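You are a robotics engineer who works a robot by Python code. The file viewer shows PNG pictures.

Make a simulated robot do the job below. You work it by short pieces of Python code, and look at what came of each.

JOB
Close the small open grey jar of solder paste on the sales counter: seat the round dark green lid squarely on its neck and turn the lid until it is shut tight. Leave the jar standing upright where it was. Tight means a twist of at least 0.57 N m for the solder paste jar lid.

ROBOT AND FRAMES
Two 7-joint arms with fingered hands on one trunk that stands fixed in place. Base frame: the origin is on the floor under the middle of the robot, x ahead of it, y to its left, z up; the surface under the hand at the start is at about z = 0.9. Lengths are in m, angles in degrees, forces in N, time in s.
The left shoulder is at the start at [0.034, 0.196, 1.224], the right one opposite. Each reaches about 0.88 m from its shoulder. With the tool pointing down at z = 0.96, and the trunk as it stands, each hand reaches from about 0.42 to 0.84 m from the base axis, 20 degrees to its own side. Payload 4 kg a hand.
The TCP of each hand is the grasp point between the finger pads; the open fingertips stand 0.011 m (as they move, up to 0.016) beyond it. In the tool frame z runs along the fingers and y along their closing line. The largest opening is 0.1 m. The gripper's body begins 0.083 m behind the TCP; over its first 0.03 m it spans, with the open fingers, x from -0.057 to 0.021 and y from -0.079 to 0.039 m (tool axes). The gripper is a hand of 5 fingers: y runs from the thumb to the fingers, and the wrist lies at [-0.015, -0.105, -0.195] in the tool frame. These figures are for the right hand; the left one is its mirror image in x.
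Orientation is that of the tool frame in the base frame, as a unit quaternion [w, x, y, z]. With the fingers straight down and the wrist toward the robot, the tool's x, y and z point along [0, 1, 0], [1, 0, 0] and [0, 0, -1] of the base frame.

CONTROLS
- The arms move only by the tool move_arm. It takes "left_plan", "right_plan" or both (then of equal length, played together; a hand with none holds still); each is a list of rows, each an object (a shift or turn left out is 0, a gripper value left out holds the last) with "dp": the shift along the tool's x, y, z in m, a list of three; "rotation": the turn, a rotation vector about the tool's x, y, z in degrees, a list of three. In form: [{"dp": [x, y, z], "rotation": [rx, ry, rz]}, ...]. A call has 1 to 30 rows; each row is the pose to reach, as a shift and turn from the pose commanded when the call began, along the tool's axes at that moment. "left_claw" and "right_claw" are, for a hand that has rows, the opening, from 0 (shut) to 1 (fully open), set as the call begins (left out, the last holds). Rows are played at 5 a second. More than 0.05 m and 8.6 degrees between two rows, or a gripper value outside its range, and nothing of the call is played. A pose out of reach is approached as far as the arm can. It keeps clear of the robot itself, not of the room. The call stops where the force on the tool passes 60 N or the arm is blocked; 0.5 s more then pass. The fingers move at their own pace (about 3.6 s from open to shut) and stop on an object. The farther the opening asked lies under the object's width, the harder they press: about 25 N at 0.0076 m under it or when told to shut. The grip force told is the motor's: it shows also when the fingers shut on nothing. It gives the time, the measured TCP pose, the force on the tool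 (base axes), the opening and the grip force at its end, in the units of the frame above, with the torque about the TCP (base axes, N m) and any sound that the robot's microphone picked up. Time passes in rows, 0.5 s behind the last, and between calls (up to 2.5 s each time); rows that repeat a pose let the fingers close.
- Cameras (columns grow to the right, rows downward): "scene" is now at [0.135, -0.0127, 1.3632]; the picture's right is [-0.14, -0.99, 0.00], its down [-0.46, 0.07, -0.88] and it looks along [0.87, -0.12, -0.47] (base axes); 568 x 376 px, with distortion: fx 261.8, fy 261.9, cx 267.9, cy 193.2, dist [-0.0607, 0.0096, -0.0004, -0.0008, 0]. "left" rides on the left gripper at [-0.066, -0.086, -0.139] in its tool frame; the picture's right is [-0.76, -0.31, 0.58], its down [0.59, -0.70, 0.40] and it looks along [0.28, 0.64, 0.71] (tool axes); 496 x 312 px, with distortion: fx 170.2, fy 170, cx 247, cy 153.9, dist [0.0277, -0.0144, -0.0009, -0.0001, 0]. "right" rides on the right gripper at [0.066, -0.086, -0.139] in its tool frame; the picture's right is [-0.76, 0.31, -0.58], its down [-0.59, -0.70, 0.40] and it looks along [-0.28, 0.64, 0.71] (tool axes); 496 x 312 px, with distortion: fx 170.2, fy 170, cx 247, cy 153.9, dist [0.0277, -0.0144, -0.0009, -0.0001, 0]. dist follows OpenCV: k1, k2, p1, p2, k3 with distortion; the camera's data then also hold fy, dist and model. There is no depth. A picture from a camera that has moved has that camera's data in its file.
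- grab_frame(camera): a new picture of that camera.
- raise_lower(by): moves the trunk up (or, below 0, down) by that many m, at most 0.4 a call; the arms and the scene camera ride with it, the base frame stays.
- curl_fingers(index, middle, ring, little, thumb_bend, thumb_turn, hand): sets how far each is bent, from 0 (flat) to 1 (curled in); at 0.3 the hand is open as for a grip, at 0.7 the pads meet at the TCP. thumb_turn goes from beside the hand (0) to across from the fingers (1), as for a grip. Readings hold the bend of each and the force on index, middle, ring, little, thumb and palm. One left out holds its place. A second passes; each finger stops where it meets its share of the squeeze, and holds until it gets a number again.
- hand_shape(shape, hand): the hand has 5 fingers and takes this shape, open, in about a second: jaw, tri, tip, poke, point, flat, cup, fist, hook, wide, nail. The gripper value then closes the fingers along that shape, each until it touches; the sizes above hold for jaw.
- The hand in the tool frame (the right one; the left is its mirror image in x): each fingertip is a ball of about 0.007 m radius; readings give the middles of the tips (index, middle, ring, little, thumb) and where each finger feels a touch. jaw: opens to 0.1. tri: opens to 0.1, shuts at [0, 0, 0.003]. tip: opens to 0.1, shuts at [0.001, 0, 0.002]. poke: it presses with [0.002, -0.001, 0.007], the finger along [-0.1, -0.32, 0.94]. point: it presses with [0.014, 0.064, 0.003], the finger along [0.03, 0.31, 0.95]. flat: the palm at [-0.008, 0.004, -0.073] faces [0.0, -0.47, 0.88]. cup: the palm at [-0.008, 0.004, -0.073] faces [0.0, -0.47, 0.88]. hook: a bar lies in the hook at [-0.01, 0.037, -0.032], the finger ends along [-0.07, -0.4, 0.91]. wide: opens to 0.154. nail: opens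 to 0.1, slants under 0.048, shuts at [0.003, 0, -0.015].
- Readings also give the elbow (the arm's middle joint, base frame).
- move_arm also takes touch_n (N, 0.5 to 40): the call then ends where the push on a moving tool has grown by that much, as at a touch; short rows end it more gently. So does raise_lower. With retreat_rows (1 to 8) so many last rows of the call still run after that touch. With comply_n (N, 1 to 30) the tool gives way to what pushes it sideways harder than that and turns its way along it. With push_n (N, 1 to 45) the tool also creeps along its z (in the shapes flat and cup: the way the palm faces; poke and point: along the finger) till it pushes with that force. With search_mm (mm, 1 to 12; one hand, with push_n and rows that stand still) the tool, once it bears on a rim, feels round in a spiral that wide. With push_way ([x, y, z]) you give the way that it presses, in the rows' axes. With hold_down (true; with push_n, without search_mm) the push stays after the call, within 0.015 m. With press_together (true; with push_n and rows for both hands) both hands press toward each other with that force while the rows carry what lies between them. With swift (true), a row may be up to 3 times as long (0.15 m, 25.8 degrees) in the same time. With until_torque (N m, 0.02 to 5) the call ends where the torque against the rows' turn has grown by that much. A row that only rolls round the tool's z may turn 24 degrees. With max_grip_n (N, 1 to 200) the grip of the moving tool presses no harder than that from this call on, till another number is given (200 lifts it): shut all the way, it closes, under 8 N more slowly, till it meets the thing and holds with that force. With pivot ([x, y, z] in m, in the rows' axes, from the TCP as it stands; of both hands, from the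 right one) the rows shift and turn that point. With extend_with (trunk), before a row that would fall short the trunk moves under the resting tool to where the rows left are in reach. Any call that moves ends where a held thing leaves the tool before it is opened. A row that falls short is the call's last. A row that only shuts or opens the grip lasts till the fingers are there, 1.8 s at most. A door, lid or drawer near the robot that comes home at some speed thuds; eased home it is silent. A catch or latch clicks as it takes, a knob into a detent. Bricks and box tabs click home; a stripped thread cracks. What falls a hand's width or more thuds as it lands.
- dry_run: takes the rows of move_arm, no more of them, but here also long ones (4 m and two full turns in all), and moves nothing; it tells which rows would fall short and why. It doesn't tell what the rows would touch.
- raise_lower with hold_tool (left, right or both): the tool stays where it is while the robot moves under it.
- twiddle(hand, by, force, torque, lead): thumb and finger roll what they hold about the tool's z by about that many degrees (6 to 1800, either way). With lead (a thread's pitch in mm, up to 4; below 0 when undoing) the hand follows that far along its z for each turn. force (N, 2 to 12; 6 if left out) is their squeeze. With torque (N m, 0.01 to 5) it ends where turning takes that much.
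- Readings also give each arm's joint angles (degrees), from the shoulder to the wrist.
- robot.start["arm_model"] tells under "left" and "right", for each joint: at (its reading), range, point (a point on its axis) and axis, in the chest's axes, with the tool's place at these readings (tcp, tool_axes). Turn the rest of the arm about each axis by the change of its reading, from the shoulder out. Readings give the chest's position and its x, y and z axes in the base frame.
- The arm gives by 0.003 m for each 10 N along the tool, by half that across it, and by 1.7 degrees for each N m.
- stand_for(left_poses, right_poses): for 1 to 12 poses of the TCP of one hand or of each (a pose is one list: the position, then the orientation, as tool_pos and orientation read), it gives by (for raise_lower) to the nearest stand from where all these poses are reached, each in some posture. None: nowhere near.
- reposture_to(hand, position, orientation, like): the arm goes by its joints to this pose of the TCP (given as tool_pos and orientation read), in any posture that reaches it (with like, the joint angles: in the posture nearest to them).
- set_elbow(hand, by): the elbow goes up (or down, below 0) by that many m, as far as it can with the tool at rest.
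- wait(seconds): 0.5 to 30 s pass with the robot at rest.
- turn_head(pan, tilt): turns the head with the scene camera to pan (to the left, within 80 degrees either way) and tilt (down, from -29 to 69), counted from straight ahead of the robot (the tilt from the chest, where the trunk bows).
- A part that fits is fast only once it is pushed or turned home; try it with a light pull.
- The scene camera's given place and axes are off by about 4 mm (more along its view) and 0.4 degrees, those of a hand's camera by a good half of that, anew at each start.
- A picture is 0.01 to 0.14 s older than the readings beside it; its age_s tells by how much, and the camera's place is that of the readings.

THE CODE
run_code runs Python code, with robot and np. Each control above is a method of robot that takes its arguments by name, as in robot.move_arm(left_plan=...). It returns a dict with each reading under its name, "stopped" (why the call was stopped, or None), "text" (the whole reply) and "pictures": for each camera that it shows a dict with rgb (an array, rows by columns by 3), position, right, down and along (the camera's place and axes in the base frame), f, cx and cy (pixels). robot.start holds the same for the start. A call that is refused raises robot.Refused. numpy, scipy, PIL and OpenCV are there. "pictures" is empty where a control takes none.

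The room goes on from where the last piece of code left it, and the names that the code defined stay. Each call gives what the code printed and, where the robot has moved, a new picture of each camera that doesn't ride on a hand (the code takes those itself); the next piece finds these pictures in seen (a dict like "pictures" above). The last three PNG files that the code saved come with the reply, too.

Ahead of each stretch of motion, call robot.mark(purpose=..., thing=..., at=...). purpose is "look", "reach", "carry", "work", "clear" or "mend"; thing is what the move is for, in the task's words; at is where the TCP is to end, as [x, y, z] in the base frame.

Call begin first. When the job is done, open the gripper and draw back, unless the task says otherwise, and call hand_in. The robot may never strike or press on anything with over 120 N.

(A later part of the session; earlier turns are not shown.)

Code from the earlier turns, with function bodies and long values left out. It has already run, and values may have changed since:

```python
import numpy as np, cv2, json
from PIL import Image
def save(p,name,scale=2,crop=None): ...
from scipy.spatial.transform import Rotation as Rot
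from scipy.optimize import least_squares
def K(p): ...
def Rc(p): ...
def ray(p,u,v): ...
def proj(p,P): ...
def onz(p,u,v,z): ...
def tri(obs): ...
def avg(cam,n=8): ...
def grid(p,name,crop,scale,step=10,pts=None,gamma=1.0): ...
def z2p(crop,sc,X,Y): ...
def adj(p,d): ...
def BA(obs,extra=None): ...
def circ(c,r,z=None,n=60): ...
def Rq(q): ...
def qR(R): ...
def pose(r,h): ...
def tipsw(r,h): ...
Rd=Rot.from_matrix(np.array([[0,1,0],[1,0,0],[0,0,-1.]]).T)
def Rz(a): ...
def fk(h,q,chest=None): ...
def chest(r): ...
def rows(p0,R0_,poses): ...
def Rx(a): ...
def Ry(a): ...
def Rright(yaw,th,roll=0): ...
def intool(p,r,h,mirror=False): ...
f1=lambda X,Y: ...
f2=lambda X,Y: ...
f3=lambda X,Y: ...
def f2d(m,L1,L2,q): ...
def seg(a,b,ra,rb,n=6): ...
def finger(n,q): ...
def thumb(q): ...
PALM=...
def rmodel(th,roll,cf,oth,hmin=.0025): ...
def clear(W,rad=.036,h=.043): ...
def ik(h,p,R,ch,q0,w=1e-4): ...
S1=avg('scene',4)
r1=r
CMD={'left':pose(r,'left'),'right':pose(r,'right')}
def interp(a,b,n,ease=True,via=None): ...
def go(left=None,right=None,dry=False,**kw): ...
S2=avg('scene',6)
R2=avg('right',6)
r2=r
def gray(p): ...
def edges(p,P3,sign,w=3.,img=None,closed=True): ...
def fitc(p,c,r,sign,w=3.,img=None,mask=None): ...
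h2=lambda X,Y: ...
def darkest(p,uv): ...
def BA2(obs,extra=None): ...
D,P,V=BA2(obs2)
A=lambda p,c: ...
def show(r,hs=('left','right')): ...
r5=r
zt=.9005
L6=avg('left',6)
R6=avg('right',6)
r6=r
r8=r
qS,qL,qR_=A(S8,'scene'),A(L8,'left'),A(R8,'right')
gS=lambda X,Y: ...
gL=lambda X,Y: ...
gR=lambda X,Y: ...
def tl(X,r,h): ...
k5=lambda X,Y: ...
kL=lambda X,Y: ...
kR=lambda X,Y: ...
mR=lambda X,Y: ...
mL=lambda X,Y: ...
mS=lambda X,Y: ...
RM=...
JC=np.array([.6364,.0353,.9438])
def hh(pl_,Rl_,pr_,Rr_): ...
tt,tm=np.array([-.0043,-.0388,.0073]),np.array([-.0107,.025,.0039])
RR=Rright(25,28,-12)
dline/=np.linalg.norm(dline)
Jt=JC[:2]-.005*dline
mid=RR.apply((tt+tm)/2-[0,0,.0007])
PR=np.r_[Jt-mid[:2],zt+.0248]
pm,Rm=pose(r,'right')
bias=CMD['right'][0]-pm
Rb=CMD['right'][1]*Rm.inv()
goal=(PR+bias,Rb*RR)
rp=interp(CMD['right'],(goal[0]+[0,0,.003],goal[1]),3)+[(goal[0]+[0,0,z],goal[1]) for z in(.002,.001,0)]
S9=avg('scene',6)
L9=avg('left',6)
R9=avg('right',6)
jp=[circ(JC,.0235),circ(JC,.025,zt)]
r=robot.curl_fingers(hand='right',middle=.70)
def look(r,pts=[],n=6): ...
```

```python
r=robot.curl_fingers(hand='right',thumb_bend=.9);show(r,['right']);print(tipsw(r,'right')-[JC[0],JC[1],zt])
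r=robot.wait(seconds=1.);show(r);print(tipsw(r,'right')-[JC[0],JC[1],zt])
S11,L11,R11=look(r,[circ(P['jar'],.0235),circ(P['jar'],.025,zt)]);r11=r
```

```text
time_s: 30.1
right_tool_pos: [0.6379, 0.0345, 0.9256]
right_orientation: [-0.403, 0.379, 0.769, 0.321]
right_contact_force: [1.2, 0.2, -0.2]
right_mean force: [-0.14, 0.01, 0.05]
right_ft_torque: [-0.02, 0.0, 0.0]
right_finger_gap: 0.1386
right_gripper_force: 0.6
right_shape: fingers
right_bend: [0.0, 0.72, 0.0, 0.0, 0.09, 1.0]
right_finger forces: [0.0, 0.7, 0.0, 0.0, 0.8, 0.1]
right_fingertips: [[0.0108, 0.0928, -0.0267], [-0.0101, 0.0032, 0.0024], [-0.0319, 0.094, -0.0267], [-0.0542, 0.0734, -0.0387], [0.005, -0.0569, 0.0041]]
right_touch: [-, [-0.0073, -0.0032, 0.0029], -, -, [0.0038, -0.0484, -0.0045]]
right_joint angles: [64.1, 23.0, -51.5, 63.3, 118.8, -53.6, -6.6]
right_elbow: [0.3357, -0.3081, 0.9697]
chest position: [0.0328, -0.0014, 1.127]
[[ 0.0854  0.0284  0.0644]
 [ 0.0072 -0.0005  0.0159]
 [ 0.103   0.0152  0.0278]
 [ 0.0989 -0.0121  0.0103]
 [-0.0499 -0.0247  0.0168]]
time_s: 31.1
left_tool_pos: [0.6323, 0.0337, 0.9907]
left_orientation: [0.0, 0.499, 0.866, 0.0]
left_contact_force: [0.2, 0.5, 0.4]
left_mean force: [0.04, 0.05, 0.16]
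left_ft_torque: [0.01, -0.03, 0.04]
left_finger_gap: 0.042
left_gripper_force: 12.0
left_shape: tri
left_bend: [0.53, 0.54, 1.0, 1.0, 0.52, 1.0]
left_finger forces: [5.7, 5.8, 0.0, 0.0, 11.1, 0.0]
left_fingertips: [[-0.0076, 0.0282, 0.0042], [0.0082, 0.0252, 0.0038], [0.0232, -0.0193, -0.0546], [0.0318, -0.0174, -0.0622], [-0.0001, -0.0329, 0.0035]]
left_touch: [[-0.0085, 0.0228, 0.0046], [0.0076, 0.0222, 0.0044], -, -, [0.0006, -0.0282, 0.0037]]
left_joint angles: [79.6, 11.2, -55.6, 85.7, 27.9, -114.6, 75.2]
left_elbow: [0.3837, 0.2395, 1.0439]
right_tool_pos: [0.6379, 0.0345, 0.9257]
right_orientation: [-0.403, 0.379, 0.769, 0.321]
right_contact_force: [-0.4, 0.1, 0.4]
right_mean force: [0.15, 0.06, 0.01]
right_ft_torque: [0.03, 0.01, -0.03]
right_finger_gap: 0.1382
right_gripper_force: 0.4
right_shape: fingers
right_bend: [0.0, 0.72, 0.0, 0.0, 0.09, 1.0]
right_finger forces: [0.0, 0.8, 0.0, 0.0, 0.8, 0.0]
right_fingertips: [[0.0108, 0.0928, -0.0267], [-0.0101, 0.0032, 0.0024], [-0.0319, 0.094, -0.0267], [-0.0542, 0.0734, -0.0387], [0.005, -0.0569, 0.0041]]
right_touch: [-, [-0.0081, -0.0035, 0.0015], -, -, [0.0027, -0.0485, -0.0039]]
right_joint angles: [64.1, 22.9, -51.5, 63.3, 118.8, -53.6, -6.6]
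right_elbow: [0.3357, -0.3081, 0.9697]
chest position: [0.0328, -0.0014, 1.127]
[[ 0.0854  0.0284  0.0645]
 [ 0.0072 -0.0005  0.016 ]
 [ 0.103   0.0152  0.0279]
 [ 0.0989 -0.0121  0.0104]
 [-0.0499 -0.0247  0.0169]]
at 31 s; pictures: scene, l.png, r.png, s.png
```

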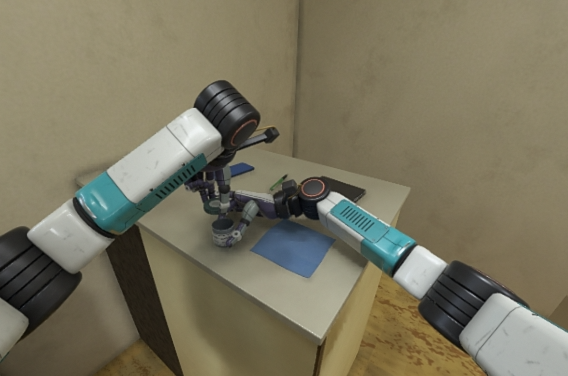

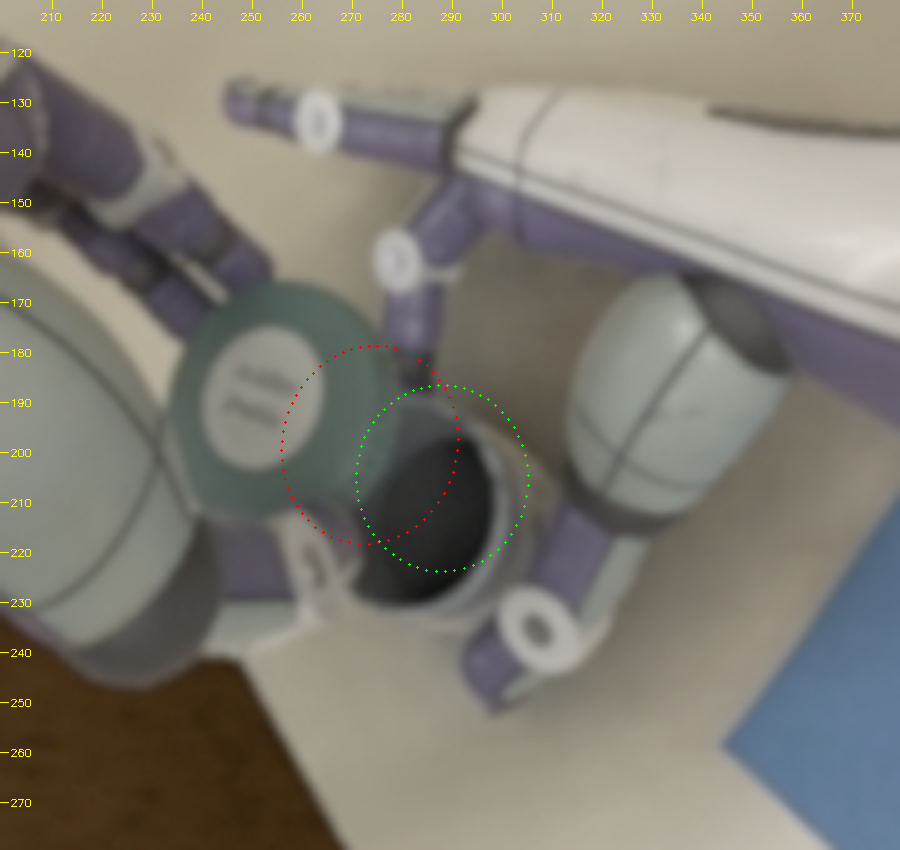

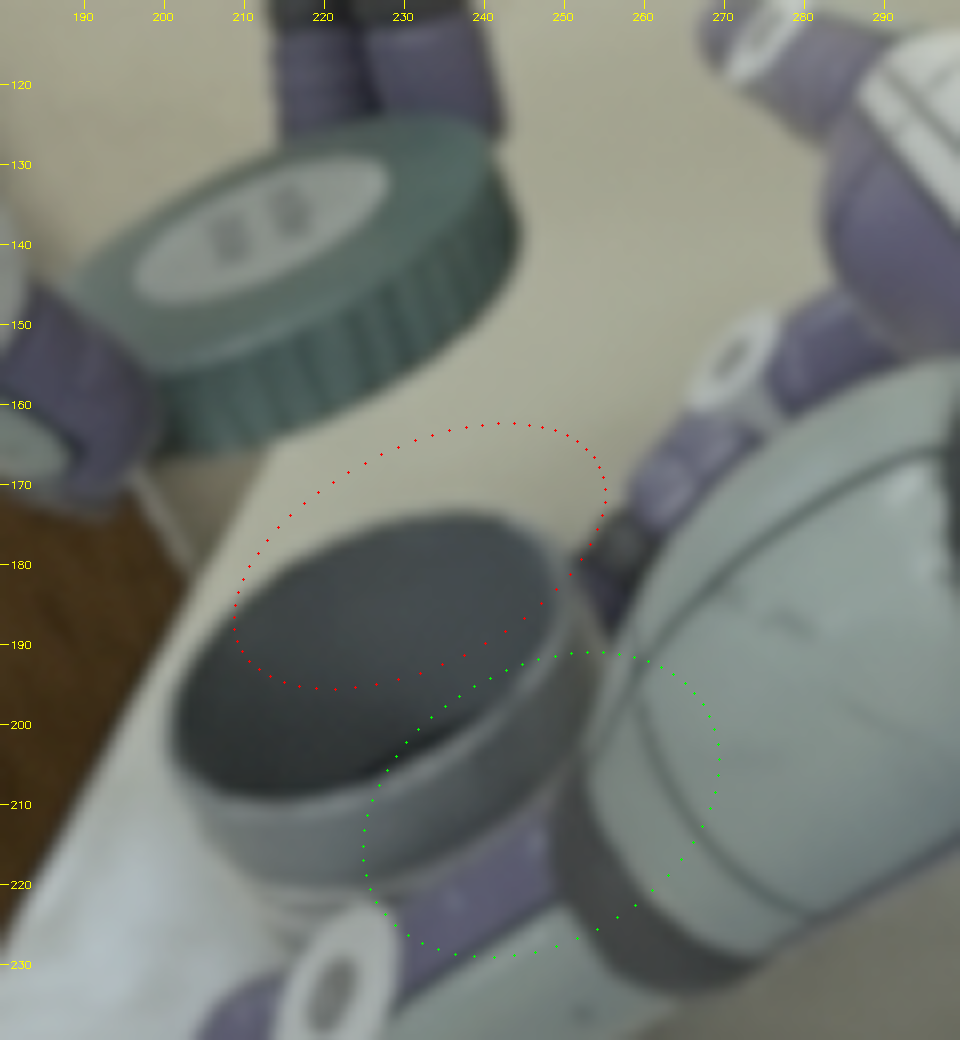

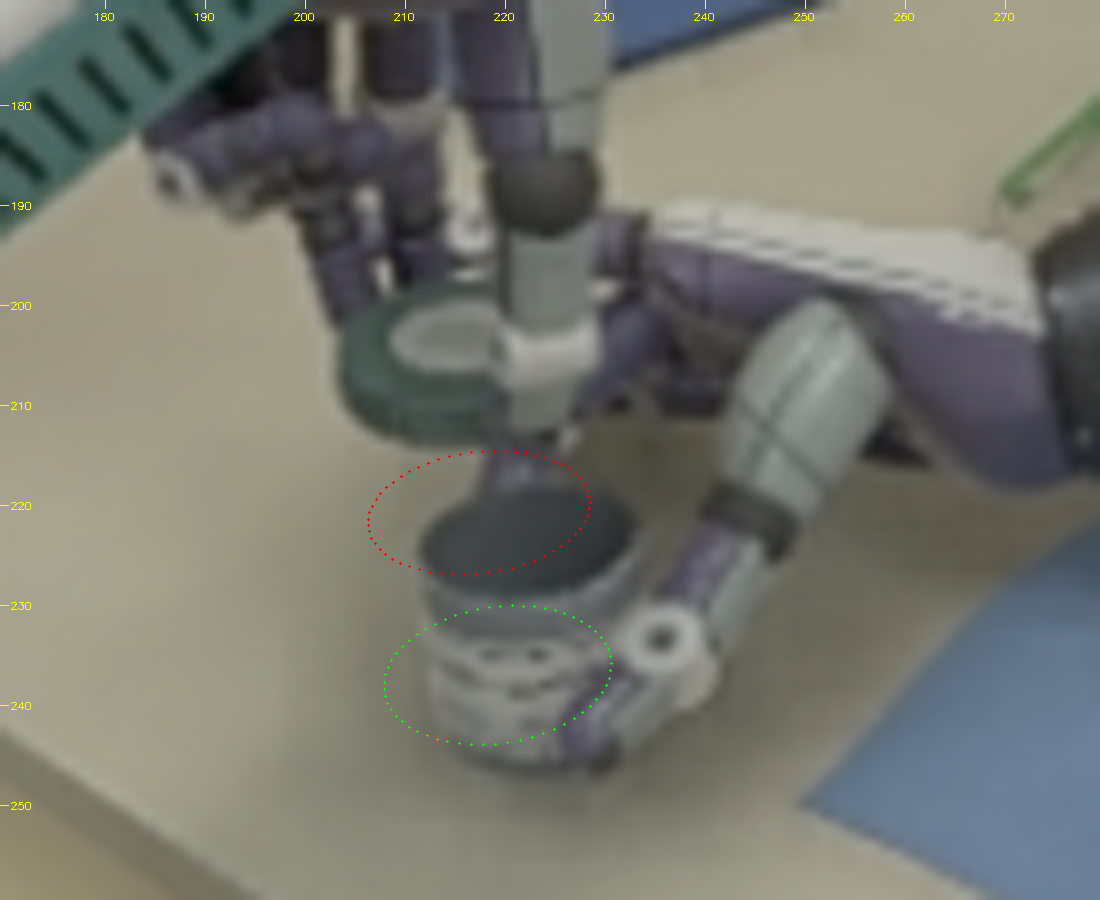

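```python
print('ring PIP screw',tri([mR(597,578),mS(185,180)]))
def HM(open_=0.):   # right hand, tri, round a 0.051 thing
    o=open_/2
    return np.array(seg([.008,.028,-.074],[.009,.038,-.035],.0095,.008)+seg([.009,.038,-.035],[.0085,.028+o,.0035],.008,.0065)
    +seg([-.01,.033,-.072],[-.011,.049,-.033],.0095,.008)+seg([-.011,.049,-.033],[-.0087,.028+o,.004],.008,.0065)
    +seg([.002,-.036,-.085],[0,-.047,-.049],.018,.0105)+seg([0,-.047,-.049],[0,-.044-.6*o,-.014],.0085,.0085)+seg([0,-.044-.6*o,-.014],[0,-.033-o,.004],.01,.008)
    +seg([-.028,.029,-.074],[-.031,.02,-.035],.0095,.008)+seg([-.031,.02,-.035],[-.023,-.016,-.042],.008,.0065)
    +seg([-.045,.02,-.08],[-.046,.016,-.043],.0095,.0075)+seg([-.046,.016,-.043],[-.034,-.0155,-.049],.0075,.0065)
    +seg([.008,.018,-.076],[.005,-.05,-.112],.012,.017)+seg([-.046,.015,-.08],[-.04,-.05,-.112],.011,.017)+list(PALM[12:]))
def drawS(q,W,rad,crop,sc):
    im=grid(q,None,crop,sc,gamma=.6)
    for X,rr in zip(W,rad):
        d=X-q['position'];d/=np.linalg.norm(d);a=np.cross(d,[0,0,1]);a/=np.linalg.norm(a);b=np.cross(d,a);t=np.linspace(0,2*np.pi,30)
        if d@q['along']<.3: continue
        uv=proj(q,X+rr*(np.cos(t)[:,None]*a+np.sin(t)[:,None]*b));cv2.polylines(im,[((uv-crop[:2]+.5)*sc).astype(np.int32)],True,(255,255,0),1)
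    return im
M=HM()*[-1,1,1,1];M=M[[i for i in range(len(M)) if i%6 in(0,5)]]
p_,R_=pose(r8,'left');W=p_+R_.apply(M[:,:3])
Image.fromarray(drawS(qR_,W,M[:,3],(100,0,300,180),5)).save('r.png')
a=drawS(qS,W,M[:,3],(170,130,260,230),7)
p_,R_=pose(r2,'left');W=p_+R_.apply(M[:,:3]);b=drawS(A(S2,'scene'),W,M[:,3],(140,125,230,225),7)
Image.fromarray(np.hstack([a,b])).save('s.png')
p_,R_=pose(r1,'left');W=p_+R_.apply(M[:,:3]);a=drawS(A(S1,'scene'),W,M[:,3],(0,130,110,250),6)
p_,R_=pose(r2,'left');W=p_+R_.apply(M[:,:3]);b=drawS(A(R2,'right'),W,M[:,3],(150,30,270,150),6)
Image.fromarray(np.hstack([a,b])).save('l.png')
```

```text
ring PIP screw (array([ 0.0238,  0.0179, -0.034 ]), [array([-0.03,  1.71]), array([ 0.02, -0.76])])
at 31 s; pictures: r.png, s.png, l.png
```

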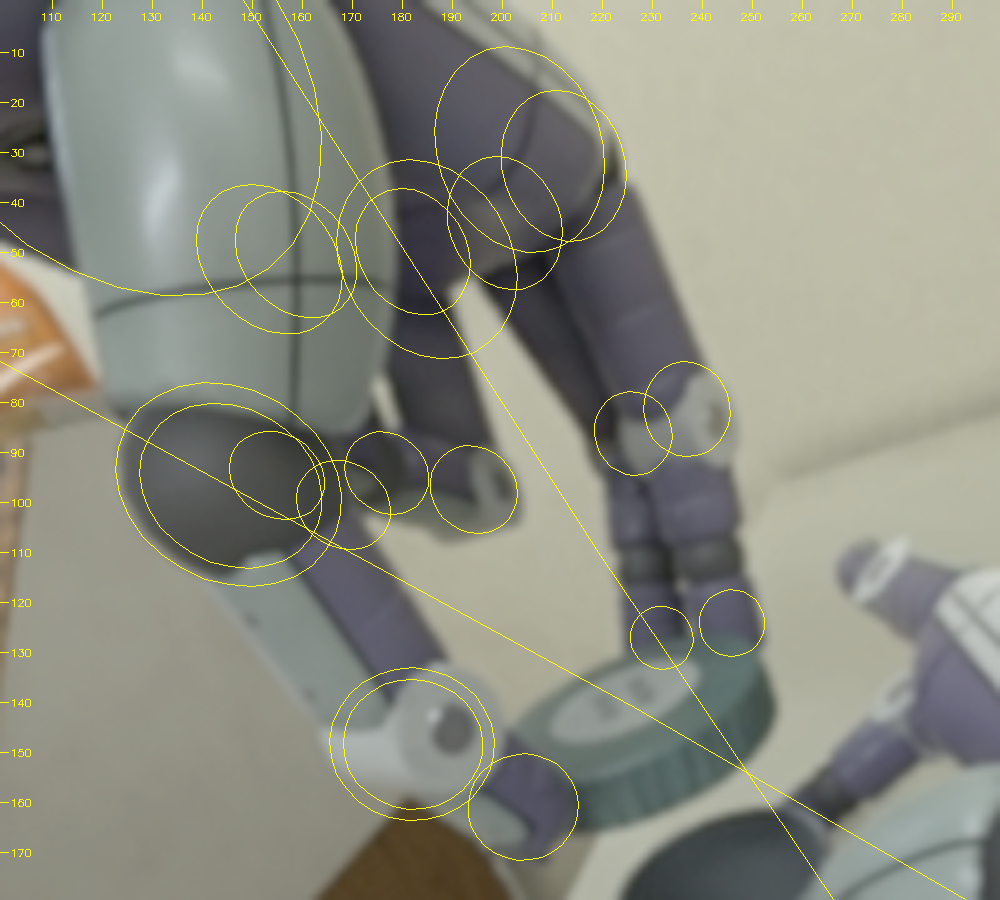

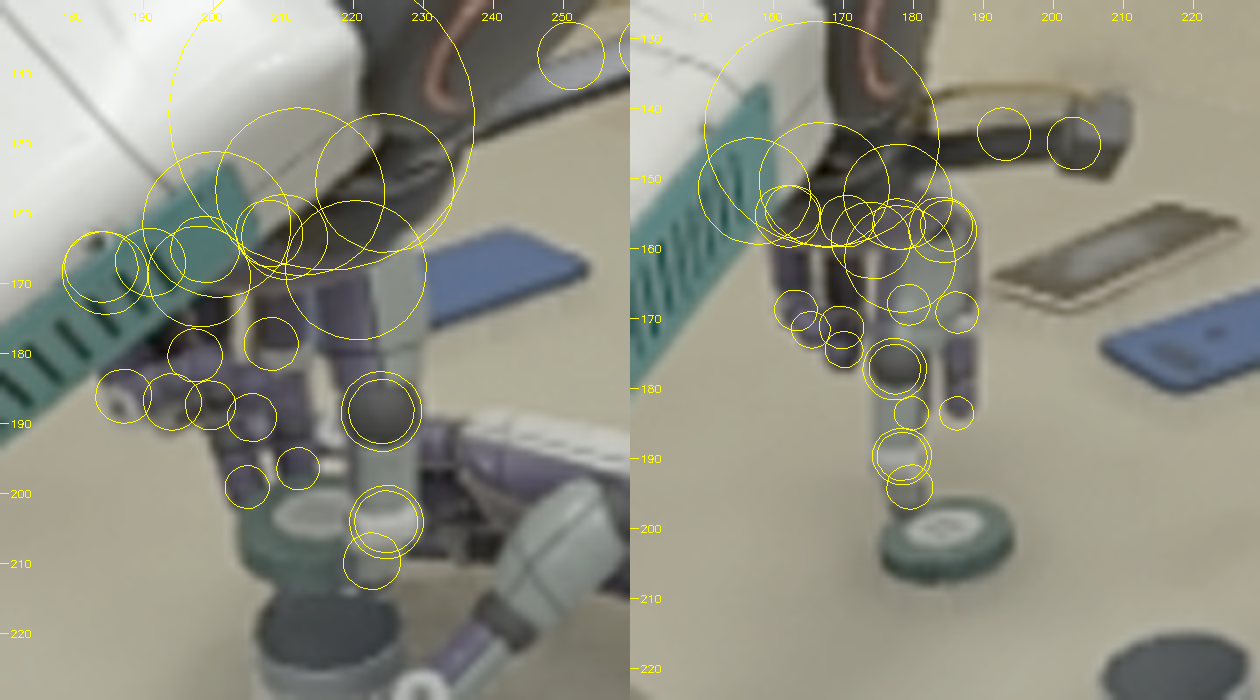

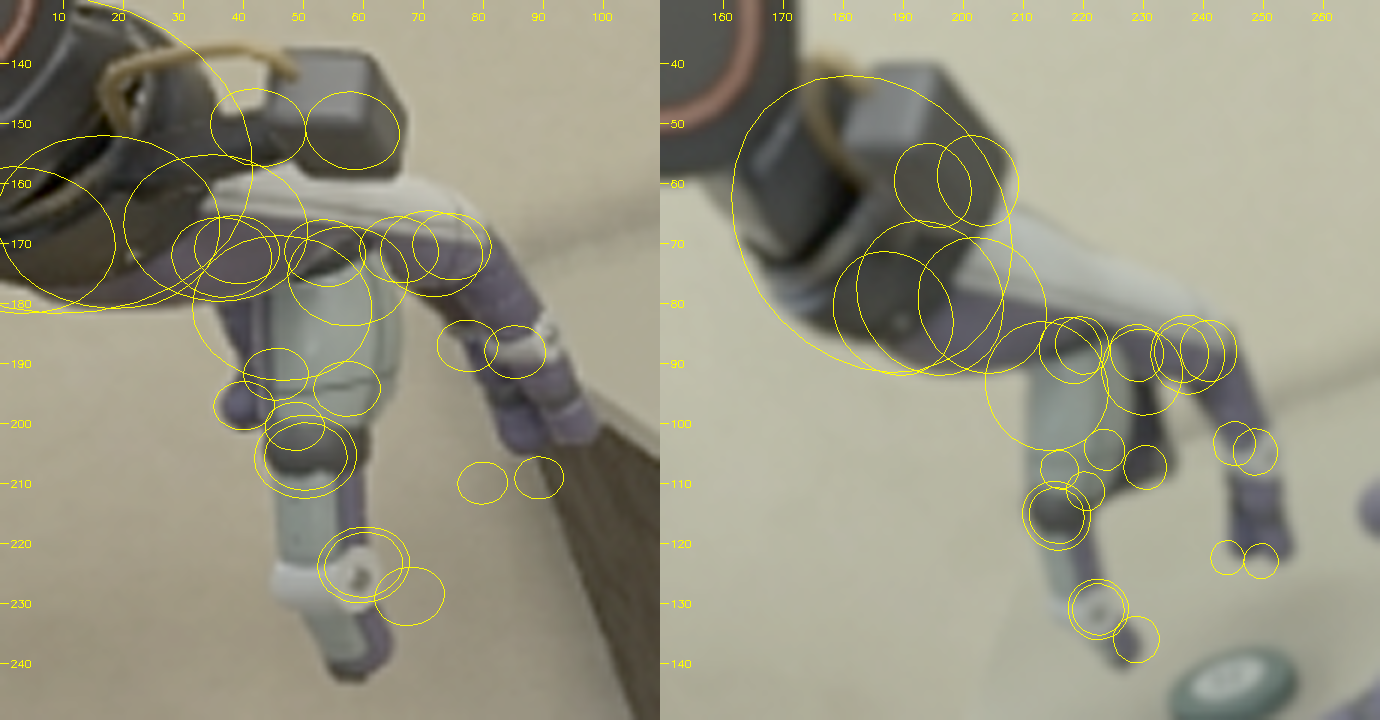

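```python
def TIPM():
    M=HM().copy()
    M[:12]=np.array(seg([.008,.028,-.074],[.0055,.038,-.035],.0095,.008)+seg([.0055,.038,-.035],[.001,.03,.002],.008,.0065))
    M[12:24]=np.array(seg([-.01,.033,-.072],[-.013,.022,-.032],.0095,.008)+seg([-.013,.022,-.032],[-.012,-.016,-.04],.008,.0065));return M
def dist(A_,B_):
    d=np.linalg.norm(A_[:,None,:3]-B_[None,:,:3],axis=2)-A_[:,3:4]-B_[:,3][None];i,j=np.unravel_index(d.argmin(),d.shape);return d.min(),i,j
def place(M,p,R): return np.c_[p+R.apply(M[:,:3]),M[:,3]]
LO=HM(.010)*[-1,1,1,1]
ys=list(range(120,-181,-15));print(' '*34,*[f'{y:4d}' for y in ys])
for nm,M,ft in(('tri',HM(),[11,23]),('tip',TIPM(),[11])):
  for th in(35,40,45,50):
    for roll in(-5,0,5,10):
        R=Rright(0,th,roll);W=place(M,0,R);c=(W[41,:3]+W[ft,:3].mean(0))/2;low=W[:,2]-W[:,3]
        W[:,:3]+=np.r_[-c[:2],.002-low.min()]
        print(nm,th,f'{roll:3d}',f'{str(np.round(W[[41]+ft,2]*1000).astype(int)):20s}',f'{low.argmin():2d}',*[f'{dist(place(LO,np.array([0,0,.048]),Rz(y)*Rd),W)[0]*1000:4.0f}' for y in ys])
```

```text
120  105   90   75   60   45   30   15    0  -15  -30  -45  -60  -75  -90 -105 -120 -135 -150 -165 -180
tri 35  -5 [17 28 14]           59   -8   -4   -1    6    0    1    0   -4   -9   -6   -9   -7   -6   -2   -4   -2    5    5    4    1   -5
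tri 35   0 [20 27 13]           59   -7   -3   -0    5   -2   -3   -3   -6   -6   -6   -7   -6   -3   -1   -3   -1    5    1    1    1   -4
tri 35   5 [24 26 12]           59   -5   -1    0   -4  -11   -6   -7  -14  -11   -5   -5   -5   -1   -0   -2   -1    3   -1   -3   -2   -3
tri 35  10 [27 25 11]           59   -4   -0   -1  -14  -19  -14  -10  -21  -15   -4   -3   -4    1    1   -2   -0    1   -3   -6   -4   -7
tri 40  -5 [11 22  9]           59   -9   -8   -6    1   -2   -1    2   -1   -6   -6   -7   -6   -7   -6   -7   -6   -0    2    1    2   -3
tri 40   0 [15 22  8]           23   -8   -7   -5    1   -7   -6   -3   -6  -11   -5   -5   -5   -5   -6   -7   -6   -0   -0   -0    0   -1
tri 40   5 [19 22  8]           23   -7   -5   -4   -8  -17  -16   -6  -12  -17   -4   -4   -4   -3   -5   -7   -5   -1   -4   -1   -1   -1
tri 40  10 [23 22  8]           23   -6   -4   -6  -17  -26  -24  -12  -16  -20   -3   -2   -3   -1   -4   -7   -5   -3   -7   -5   -4   -5
tri 45  -5 [11 21  8]           23  -11  -12  -10   -5   -5   -6   -0   -3  -10   -6   -8   -9  -11  -12  -13  -11   -5   -4   -7   -6   -5
tri 45   0 [15 21  8]           23  -10  -11  -10   -5  -13  -16   -9   -4  -16   -8   -6   -7   -9  -12  -13  -10   -5   -6   -8   -7   -3
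tri 45   5 [18 21  8]           23   -9   -9   -9  -12  -23  -25  -17   -7  -20  -11   -5   -5   -6  -11  -12   -9   -4   -9   -8   -8   -3
tri 45  10 [22 21  9]           23   -8   -9   -8  -19  -31  -34  -25  -11  -19  -11   -3   -3   -4  -10  -12   -8   -5  -12  -10   -9   -5
tri 50  -5 [11 20  8]           23  -15  -14  -15  -11  -10  -14  -11   -5  -12  -11   -9  -11  -15  -16  -15  -12  -10   -9  -13  -13   -8
tri 50   0 [14 20  8]           23  -15  -14  -13  -12  -17  -24  -20   -8  -14  -15   -7  -10  -13  -17  -15  -12  -10  -12  -14  -14   -9
tri 50   5 [17 20  9]           23  -14  -14  -14  -13  -25  -33  -28  -15  -13  -16   -6   -8  -10  -17  -15  -12   -9  -14  -15  -14   -9
tri 50  10 [21 20  8]           23  -13  -14  -15  -15  -31  -42  -37  -22  -12  -13   -4   -6   -8  -16  -15  -12   -8  -15  -16  -15  -10
tip 35  -5 [17 23]              59   -9   -5   -3   -2    1    1    1    2   -4   -5   -5   -5   -4   -3   -5   -2    1    5    4    5   -0
tip 35   0 [20 22]              59   -7   -3   -4   -4   -1   -2   -3   -6   -5   -4   -3   -4   -3   -2   -4   -2   -1    2    1    2    1
tip 35   5 [24 21]              59   -6   -4   -5   -6  -10   -6   -6  -14  -12   -3   -0   -3   -1   -2   -2   -2   -2   -0   -2   -1   -3
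tip 35  10 [27 20]              59   -4   -4   -6  -13  -19  -14   -9  -21  -16   -1    1   -1   -0   -3   -3   -3   -3   -3   -6   -4   -6
tip 40  -5 [11 17]              59  -10   -9   -6   -0   -2   -1    2    3   -2   -5   -3   -5   -6   -6   -8   -7   -1    2    1    2    2
tip 40   0 [15 17]              59   -8   -7   -6   -2   -6   -5   -2   -5  -10   -3   -1   -3   -4   -5   -7   -6   -1    0   -0    1    4
tip 40   5 [18 16]              59   -7   -6   -5   -7  -15  -14   -5  -10  -16   -1    1   -2   -2   -4   -7   -6   -1   -3   -0   -1    1
tip 40  10 [21 14]              59   -6   -5   -7  -16  -23  -22  -11  -14  -19   -3    2    0    0   -3   -7   -5   -3   -6   -4   -2   -3
tip 45  -5 [10 16]              41  -11  -13  -11   -5   -5   -5    1    2   -9   -5   -5   -7  -10  -11  -12  -12   -6   -3   -6   -5   -2
tip 45   0 [10 12]              41  -10  -11  -11   -6  -10  -12   -5    0  -12   -5   -2   -4   -6  -10  -11  -10   -7   -5   -4   -5   -1
tip 45   5 [12 10]              59   -9  -10  -10  -11  -19  -21  -13   -2  -14   -7    0   -0   -3   -9  -11  -10   -7   -7   -3   -6   -2
tip 45  10 [14  9]              59   -8   -9   -9  -17  -28  -30  -21   -6  -14   -8    2    2   -1   -8  -11  -10   -7  -10   -7   -7   -3
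tip 50  -5 [10 16]              41  -14  -13  -16  -11   -8  -13  -10    0  -11  -11   -7   -9  -14  -15  -15  -13  -10   -9  -12  -12   -9
tip 50   0 [10 12]              41  -15  -14  -15  -11  -15  -21  -17   -5  -11  -12   -4   -7  -10  -15  -16  -13  -10  -11  -10  -13   -8
tip 50   5 [10  9]              41  -13  -13  -13  -15  -21  -28  -25  -13   -9  -12   -2   -6   -7  -14  -16  -14  -11  -13   -9  -12   -9
tip 50  10 [13  8]              11  -13  -14  -13  -18  -28  -38  -34  -21   -7  -10   -0   -4   -7  -13  -17  -13  -11  -15  -12  -14  -10
at 31 s; pictures: none, as the robot has not moved
```

```python
LO=HM(.007)*[-1,1,1,1]
ys=list(range(120,-11,-10))+list(range(-90,-181,-10));print(' '*30,*[f'{y:4d}' for y in ys])
M=HM();ft=[11,23]
for back in(0,.003):
  for th,roll in((32,-5),(33,-2),(35,-8),(35,-5),(35,-3),(37,-8),(37,-5)):
        R=Rright(0,th,roll);W=place(M,0,R);c=(W[41,:3]+W[ft,:3].mean(0))/2;low=W[:,2]-W[:,3]
        W[:,:3]+=np.r_[-c[:2]-[0,back],.0015-low.min()]
        print(back,th,f'{roll:3d}',f'{str(np.round(W[[41]+ft,2]*1000).astype(int)):14s}',f'{low.argmin():2d}',*[f'{dist(place(LO,np.array([0,0,.0485]),Rz(y)*Rd),W)[0]*1000:4.0f}' for y in ys])
        if (th,roll,back)==(35,-5,0): print([(y,*map(int,dist(place(LO,np.array([0,0,.0485]),Rz(y)*Rd),W)[1:])) for y in ys])
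def circ3(x,n=60):
    t=np.linspace(0,2*np.pi,n,endpoint=False);return x[:3]+Rot.from_rotvec([x[3],x[4],0]).apply(np.c_[np.cos(t),np.sin(t),0*t]*x[5])
def fit3(vs,x0,sign,ws=(5,3,2,2)):
    x=np.array(x0,float)
    for w in ws:
        Es=[]
        for q,mask in vs:
            E,W_=edges(q,circ3(x),sign,w);k=W_>.3*np.median(W_)
            if mask: k&=mask(E)
            Es.append([ray(q,*e) for e in E[k]])
        def f(x):
            nrm=Rot.from_rotvec([x[3],x[4],0]).apply([0,0,1]);o=np.array([a for E in Es for a,b in E]);d=np.array([b for E in Es for a,b in E])
            X=o+d*(((x[:3]-o)@nrm)/(d@nrm))[:,None];return np.linalg.norm(X-x[:3],axis=1)-x[5]
        s_=least_squares(f,x,loss='soft_l1',f_scale=.0003,x_scale=[1,1,1,40,40,1]);x=s_.x
    print('centre',x[:3],'tilt',np.degrees(x[3:5]),'r',round(x[5],4),'rms',round(np.std(s_.fun),5));return x
x=fit3([(A(R11,'right'),None),(A(L11,'left'),lambda E:(E[:,1]>200)&(E[:,0]>272)),(A(S11,'scene'),lambda E:E[:,1]>220)],[.616,.0235,.944,0,0,.022],1)
x=fit3([(A(R9,'right'),None),(A(L9,'left'),lambda E:(E[:,1]>187)&(E[:,0]>274)),(A(S9,'scene'),lambda E:E[:,1]>217)],[.6364,.035,.944,0,0,.022],1)
x=fit3([(A(R11,'right'),None),(A(L11,'left'),None)],[.632,.033,.9877,0,0,.0145],-1);print(tl(x[:3],r11,'left'))
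x=fit3([(A(R6,'right'),None),(A(L6,'left'),None)],[.632,.033,.9877,0,0,.0145],-1);print(tl(x[:3],r6,'left'))
```

```text
120  110  100   90   80   70   60   50   40   30   20   10    0  -10  -90 -100 -110 -120 -130 -140 -150 -160 -170 -180
0 32  -5 [19 31 16]     59   -6   -1    0    3    6    6    3    2    2   -0   -3   -7   -8   -8   -1   -0    3    7    6    4    4    1   -3   -6
0 33  -2 [21 30 15]     59   -6   -1    0    2    6    4    1    0    0   -1   -2   -5   -6   -7   -1   -1    3    6    4    3    3    3   -1   -5
0 35  -8 [14 28 14]     59   -8   -4   -3   -0    4    5    3    3    4    1   -3   -6   -9   -7   -4   -3    1    5    7    4    5    2   -1   -6
0 35  -5 [16 28 13]     59   -7   -4   -2   -0    4    4    2    1    2    2   -1   -5   -7   -7   -3   -3    1    5    7    5    5    3   -0   -5
[(120, 36, 2), (110, 34, 66), (100, 34, 66), (90, 33, 67), (80, 33, 67), (70, 36, 26), (60, 36, 27), (50, 36, 27), (40, 41, 33), (30, 41, 33), (20, 11, 9), (10, 11, 9), (0, 11, 8), (-10, 11, 8), (-90, 17, 66), (-100, 17, 67), (-110, 17, 67), (-120, 17, 68), (-130, 11, 33), (-140, 59, 66), (-150, 59, 67), (-160, 41, 10), (-170, 41, 10), (-180, 41, 9)]
0 35  -3 [18 27 13]     59   -7   -3   -1   -0    4    4    1    0    1    0   -1   -4   -6   -6   -3   -3    1    5    5    5    5    3    0   -4
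0 37  -8 [12 25 12]     59   -9   -6   -4   -2    2    4    2    2    5    3   -1   -5   -8   -6   -5   -4   -1    3    6    4    4    3   -1   -4
0 37  -5 [14 25 11]     59   -8   -5   -3   -2    2    3    1    0    3    2   -0   -3   -7   -6   -4   -5   -0    3    6    4    3    3    0   -4
0.003 32  -5 [19 31 16]     59   -6    0    3    5    9    8    5    5    3    1   -2   -5   -8   -7    1    3    6    8    6    5    6    3   -1   -4
0.003 33  -2 [21 30 15]     59   -5    1    3    5    8    6    3    2    1   -0   -1   -3   -6   -6    1    2    5    7    5    3    4    4    1   -3
0.003 35  -8 [14 28 14]     59   -7   -1   -0    2    6    7    5    6    5    3   -0   -4   -7   -8   -2    0    3    8    9    6    7    4    1   -4
0.003 35  -5 [16 28 13]     59   -6   -1    0    3    6    6    4    4    3    3    1   -3   -5   -7   -1    0    4    8    8    7    7    5    1   -3
0.003 35  -3 [18 27 13]     59   -5   -0    1    3    7    6    3    2    2    1    1   -3   -5   -6   -1    0    4    8    6    5    6    6    2   -2
0.003 37  -8 [12 25 12]     59   -8   -3   -2    0    4    6    4    5    6    4    1   -3   -6   -7   -3   -2    2    6    8    5    6    5    2   -3
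0.003 37  -5 [14 25 11]     59   -7   -3   -1    1    5    5    3    3    4    4    2   -2   -5   -6   -2   -2    2    6    8    5    6    5    3   -2
centre [0.618  0.0216 0.9446] tilt [-0.8055  1.4976] r 0.0222 rms 0.0004
centre [0.6365 0.0347 0.9437] tilt [ 0.3392 -0.2848] r 0.022 rms 0.00039
centre [0.6314 0.0335 0.9869] tilt [ 1.5848 -1.0032] r 0.0144 rms 0.00019
[ 0.0003 -0.0009  0.0038]
centre [0.631  0.0321 0.9878] tilt [ 2.1399 -0.7343] r 0.0139 rms 0.00064
[-0.001  -0.0016  0.0027]
at 31 s; pictures: none, as the robot has not moved
```

```python
J0=np.array([.6314,.0320]);J1=np.array([.6176,.0214])
def rpose(Jxy,al,th=35.5,roll=-5.5,back=.001,clr=.002):
    R=Rright(al,th,roll);W=place(HM(),0,R);c=(W[41,:3]+W[[11,23],:3].mean(0))/2+R.apply([0,.0012,0]);low=W[:,2]-W[:,3]
    return np.r_[Jxy-c[:2]+Rz(al).apply([0,-back,0])[:2],zt+clr-low.min()],R
ch=chest(r)
for al in(0,-15,-30,-45):
    g=rpose(J1,al);print(al,g[0],go(right=[(g[0]+[0,0,.02],g[1]),g,rpose(J0,al)],dry=True).split('\n')[0])
    print('   ',*[np.round(x,3) for x in ik('right',*rpose(J0,al),ch,np.array(r['right_joint angles']))],rpose(J0,al)[0]+g[1].apply([-.015,-.105,-.195]))
seq=[40,50,60,70,80,90,100]
print(go([(np.r_[J0,.955],Rz(y)*Rd) for y in seq],dry=True).split('\n')[0])
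q=np.array(r['left_joint angles'])
for y in (30,45,55,65,75,85,95):
    o=ik('left',np.r_[J0,.955],Rz(y)*Rd,ch,q);q=o[0];print(' ',y,*[np.round(x,3) for x in o])
```

```text
0 [0.6189 0.0173 0.9211] every row is in reach
    [ 48.76   24.269 -37.971  94.559  56.015 -49.011  52.697] 0.0 0.008 [ 0.287 -0.322  0.906] [ 0.5296 -0.1453  1.0139]
-15 [0.6178 0.0172 0.9211] every row is in reach
    [ 36.911  10.224 -23.911 103.509  27.186 -61.076  61.653] 0.0 0.008 [ 0.251 -0.246  0.848] [ 0.4872 -0.1129  1.0139]
-30 [0.6167 0.0172 0.9211] every row is in reach
    [ 30.547  -1.948 -20.247 108.308   2.504 -66.636  68.277] 0.0 0.009 [ 0.22  -0.175  0.825] [ 0.4546 -0.0707  1.0139]
-45 [0.6156 0.0176 0.9211] every row is in reach
    [ 30.82   -3.279 -28.261 108.602 -17.88  -72.197  87.14 ] 0.0 0.01 [ 0.22  -0.164  0.826] [ 0.434  -0.0214  1.0139]
every row is in reach
  30 [  76.147   11.992  -57.27    86.68    26.232 -112.177   76.756] 0.0 0.0 [0.379 0.241 1.025]
  45 [  87.308   12.019  -72.913   80.215   41.002 -113.      98.376] 0.0 0.003 [0.391 0.238 1.082]
  55 [  93.294   10.039  -81.482   74.87    50.547 -113.     109.982] 0.0 0.001 [0.395 0.225 1.114]
  65 [  97.791    7.118  -88.463   68.724   59.378 -113.     119.442] 0.0 0.001 [0.396 0.207 1.137]
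  75 [ 101.149    3.644  -94.588   61.747   67.884 -113.     127.198] 0.0 0.001 [0.395 0.186 1.154]
  85 [ 103.632   -0.274 -100.575   53.811   76.469 -113.     133.459] 0.0 0.001 [0.393 0.163 1.165]
  95 [ 105.398   -4.785 -107.442   44.551   85.828 -113.     138.169] 0.0 0.002 [0.389 0.137 1.172]
at 31 s; pictures: scene
```

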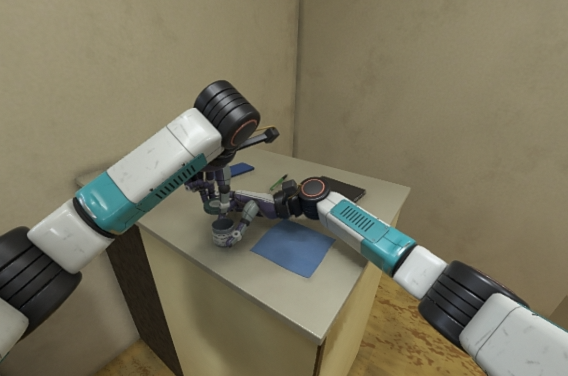

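```python
def track(h,q,path,ch):
    q=np.array(q,float)
    for p_,R_ in path: o=ik(h,p_,R_,ch,q,w=3e-4);q=o[0]
    return q,fk(h,q,ch)[2]
print(track('right',r5['right_joint angles'],interp(pose(r5,'right'),pose(r6,'right'),8),ch)[1][3],r6['right_elbow'])
print(track('right',r1['right_joint angles'],interp(pose(r1,'right'),pose(r2,'right'),12),ch)[1][3],r2['right_elbow'])
def tabled(X):
    a=((X[...,0]-.371)+(X[...,1]+.118))/2**.5;b=((X[...,0]-.371)-(X[...,1]+.118))/2**.5
    return np.sqrt(np.minimum(a,0)**2+np.minimum(b,0)**2+np.maximum(X[...,2]-zt,0)**2)
def forearm(pts): return pts[3]+np.linspace(0,1,30)[:,None]*(pts[5]-pts[3])
print('now',tabled(forearm(fk('right',r['right_joint angles'],ch)[2])).min())
for al in(-10,-20,-30):
    q,pts_=track('right',r['right_joint angles'],interp(pose(r,'right'),rpose(J1,al),10),ch);print(al,np.round(q),pts_[3],tabled(forearm(pts_)).min())
AL=-20;g=rpose(J1,AL)
up=(g[0]+[0,0,.02]+Rz(AL).apply([.004,-.008,0]),g[1])
path=interp(pose(r,'right'),up,9,via=[.622,.026,.945])
Lnow=place(HM()*[-1,1,1,1],*pose(r,'left'))
tips=np.array([[.0108,.0928,-.0267],[-.0107,.045,.004],[-.032,.094,-.0267],[-.0542,.0734,-.0387],[0,-.057,.004],[0,-.052,-.018],[.003,-.04,-.048]])
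for i,(p_,R_) in enumerate(path):
    T_=p_+R_.apply(tips);Lp=place(HM()*[-1,1,1,1],pose(r,'left')[0],Rz(30+45*(i+1)/9)*Rd)
    print(np.round(np.hypot(*(T_[[1,4,5,6],:2]-J1).T),3),np.round(T_[:,2]-zt,3),round(dist(Lp,place(RM,p_,R_))[0],3),round(dist(Lp,place(HM(.05),p_,R_))[0],3))
```

```text
[ 0.3331 -0.3218  0.9691] [0.3329, -0.3183, 0.9688]
[ 0.2991 -0.2807  0.8999] [0.3008, -0.3033, 0.9094]
now 0.0774668655256484
-10 [ 54.  34. -53. 105.  38. -44.  85.] [ 0.285  -0.3702  0.9389] 0.09391446231801974
-20 [ 47.  29. -46. 109.  22. -55.  94.] [ 0.2735 -0.3431  0.9049] 0.08278947258658483
-30 [ 43.  22. -43. 112.   8. -65.  99.] [ 0.2647 -0.3089  0.878 ] 0.07004445398706584
[0.068 0.035 0.034 0.045] [0.066 0.025 0.03  0.013 0.016 0.027 0.046] 0.033 0.022
[0.064 0.039 0.037 0.045] [0.068 0.027 0.032 0.015 0.02  0.031 0.051] 0.032 0.022
[0.06  0.043 0.041 0.047] [0.071 0.03  0.034 0.018 0.024 0.036 0.055] 0.026 0.023
[0.056 0.047 0.045 0.05 ] [0.072 0.032 0.036 0.021 0.028 0.04  0.059] 0.022 0.026
[0.052 0.05  0.049 0.054] [0.073 0.034 0.037 0.023 0.031 0.043 0.063] 0.022 0.026
[0.05  0.052 0.052 0.057] [0.074 0.034 0.038 0.024 0.033 0.045 0.065] 0.022 0.022
[0.05  0.053 0.054 0.059] [0.073 0.034 0.038 0.025 0.034 0.047 0.067] 0.021 0.021
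[0.051 0.053 0.055 0.061] [0.073 0.034 0.038 0.025 0.034 0.047 0.068] 0.021 0.021
[0.053 0.053 0.055 0.062] [0.072 0.033 0.037 0.025 0.034 0.047 0.068] 0.021 0.021
at 31 s; pictures: none, as the robot has not moved
```

```python
robot.mark(purpose='mend',thing='grey jar of solder paste',at=[float(x) for x in g[0]])
r=robot.curl_fingers(hand='right',middle=.42);show(r,['right']);print(tipsw(r,'right')-[J1[0],J1[1],zt])
S12,L12,R12=look(r,[circ(np.r_[J1,.9438],.0235),circ(J1,.025,zt)],4);r12=r
```

```text
time_s: 32.4
right_tool_pos: [0.6378, 0.0344, 0.9259]
right_orientation: [-0.404, 0.379, 0.769, 0.32]
right_contact_force: [0.5, 0.2, 0.4]
right_mean force: [-0.29, 0.1, 0.04]
right_ft_torque: [-0.01, 0.03, -0.01]
right_finger_gap: 0.1388
right_gripper_force: 0.1
right_shape: fingers
right_bend: [0.0, 0.49, 0.0, 0.0, 0.11, 1.0]
right_finger forces: [0.0, 0.0, 0.0, 0.0, 0.2, 0.1]
right_fingertips: [[0.0108, 0.0928, -0.0267], [-0.0101, 0.0331, 0.0049], [-0.0319, 0.094, -0.0267], [-0.0542, 0.0734, -0.0387], [0.0051, -0.0578, 0.0033]]
right_joint angles: [64.1, 23.0, -51.6, 63.3, 118.8, -53.6, -6.6]
right_elbow: [0.3357, -0.3081, 0.9697]
chest position: [0.0327, -0.0015, 1.127]
[[ 0.1042  0.0424  0.0645]
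 [ 0.0501  0.0305  0.0205]
 [ 0.1217  0.0291  0.0278]
 [ 0.1175  0.0019  0.0104]
 [-0.0316 -0.0121  0.0175]]
at 32 s; pictures: scene, l.png, r.png, s.png
```

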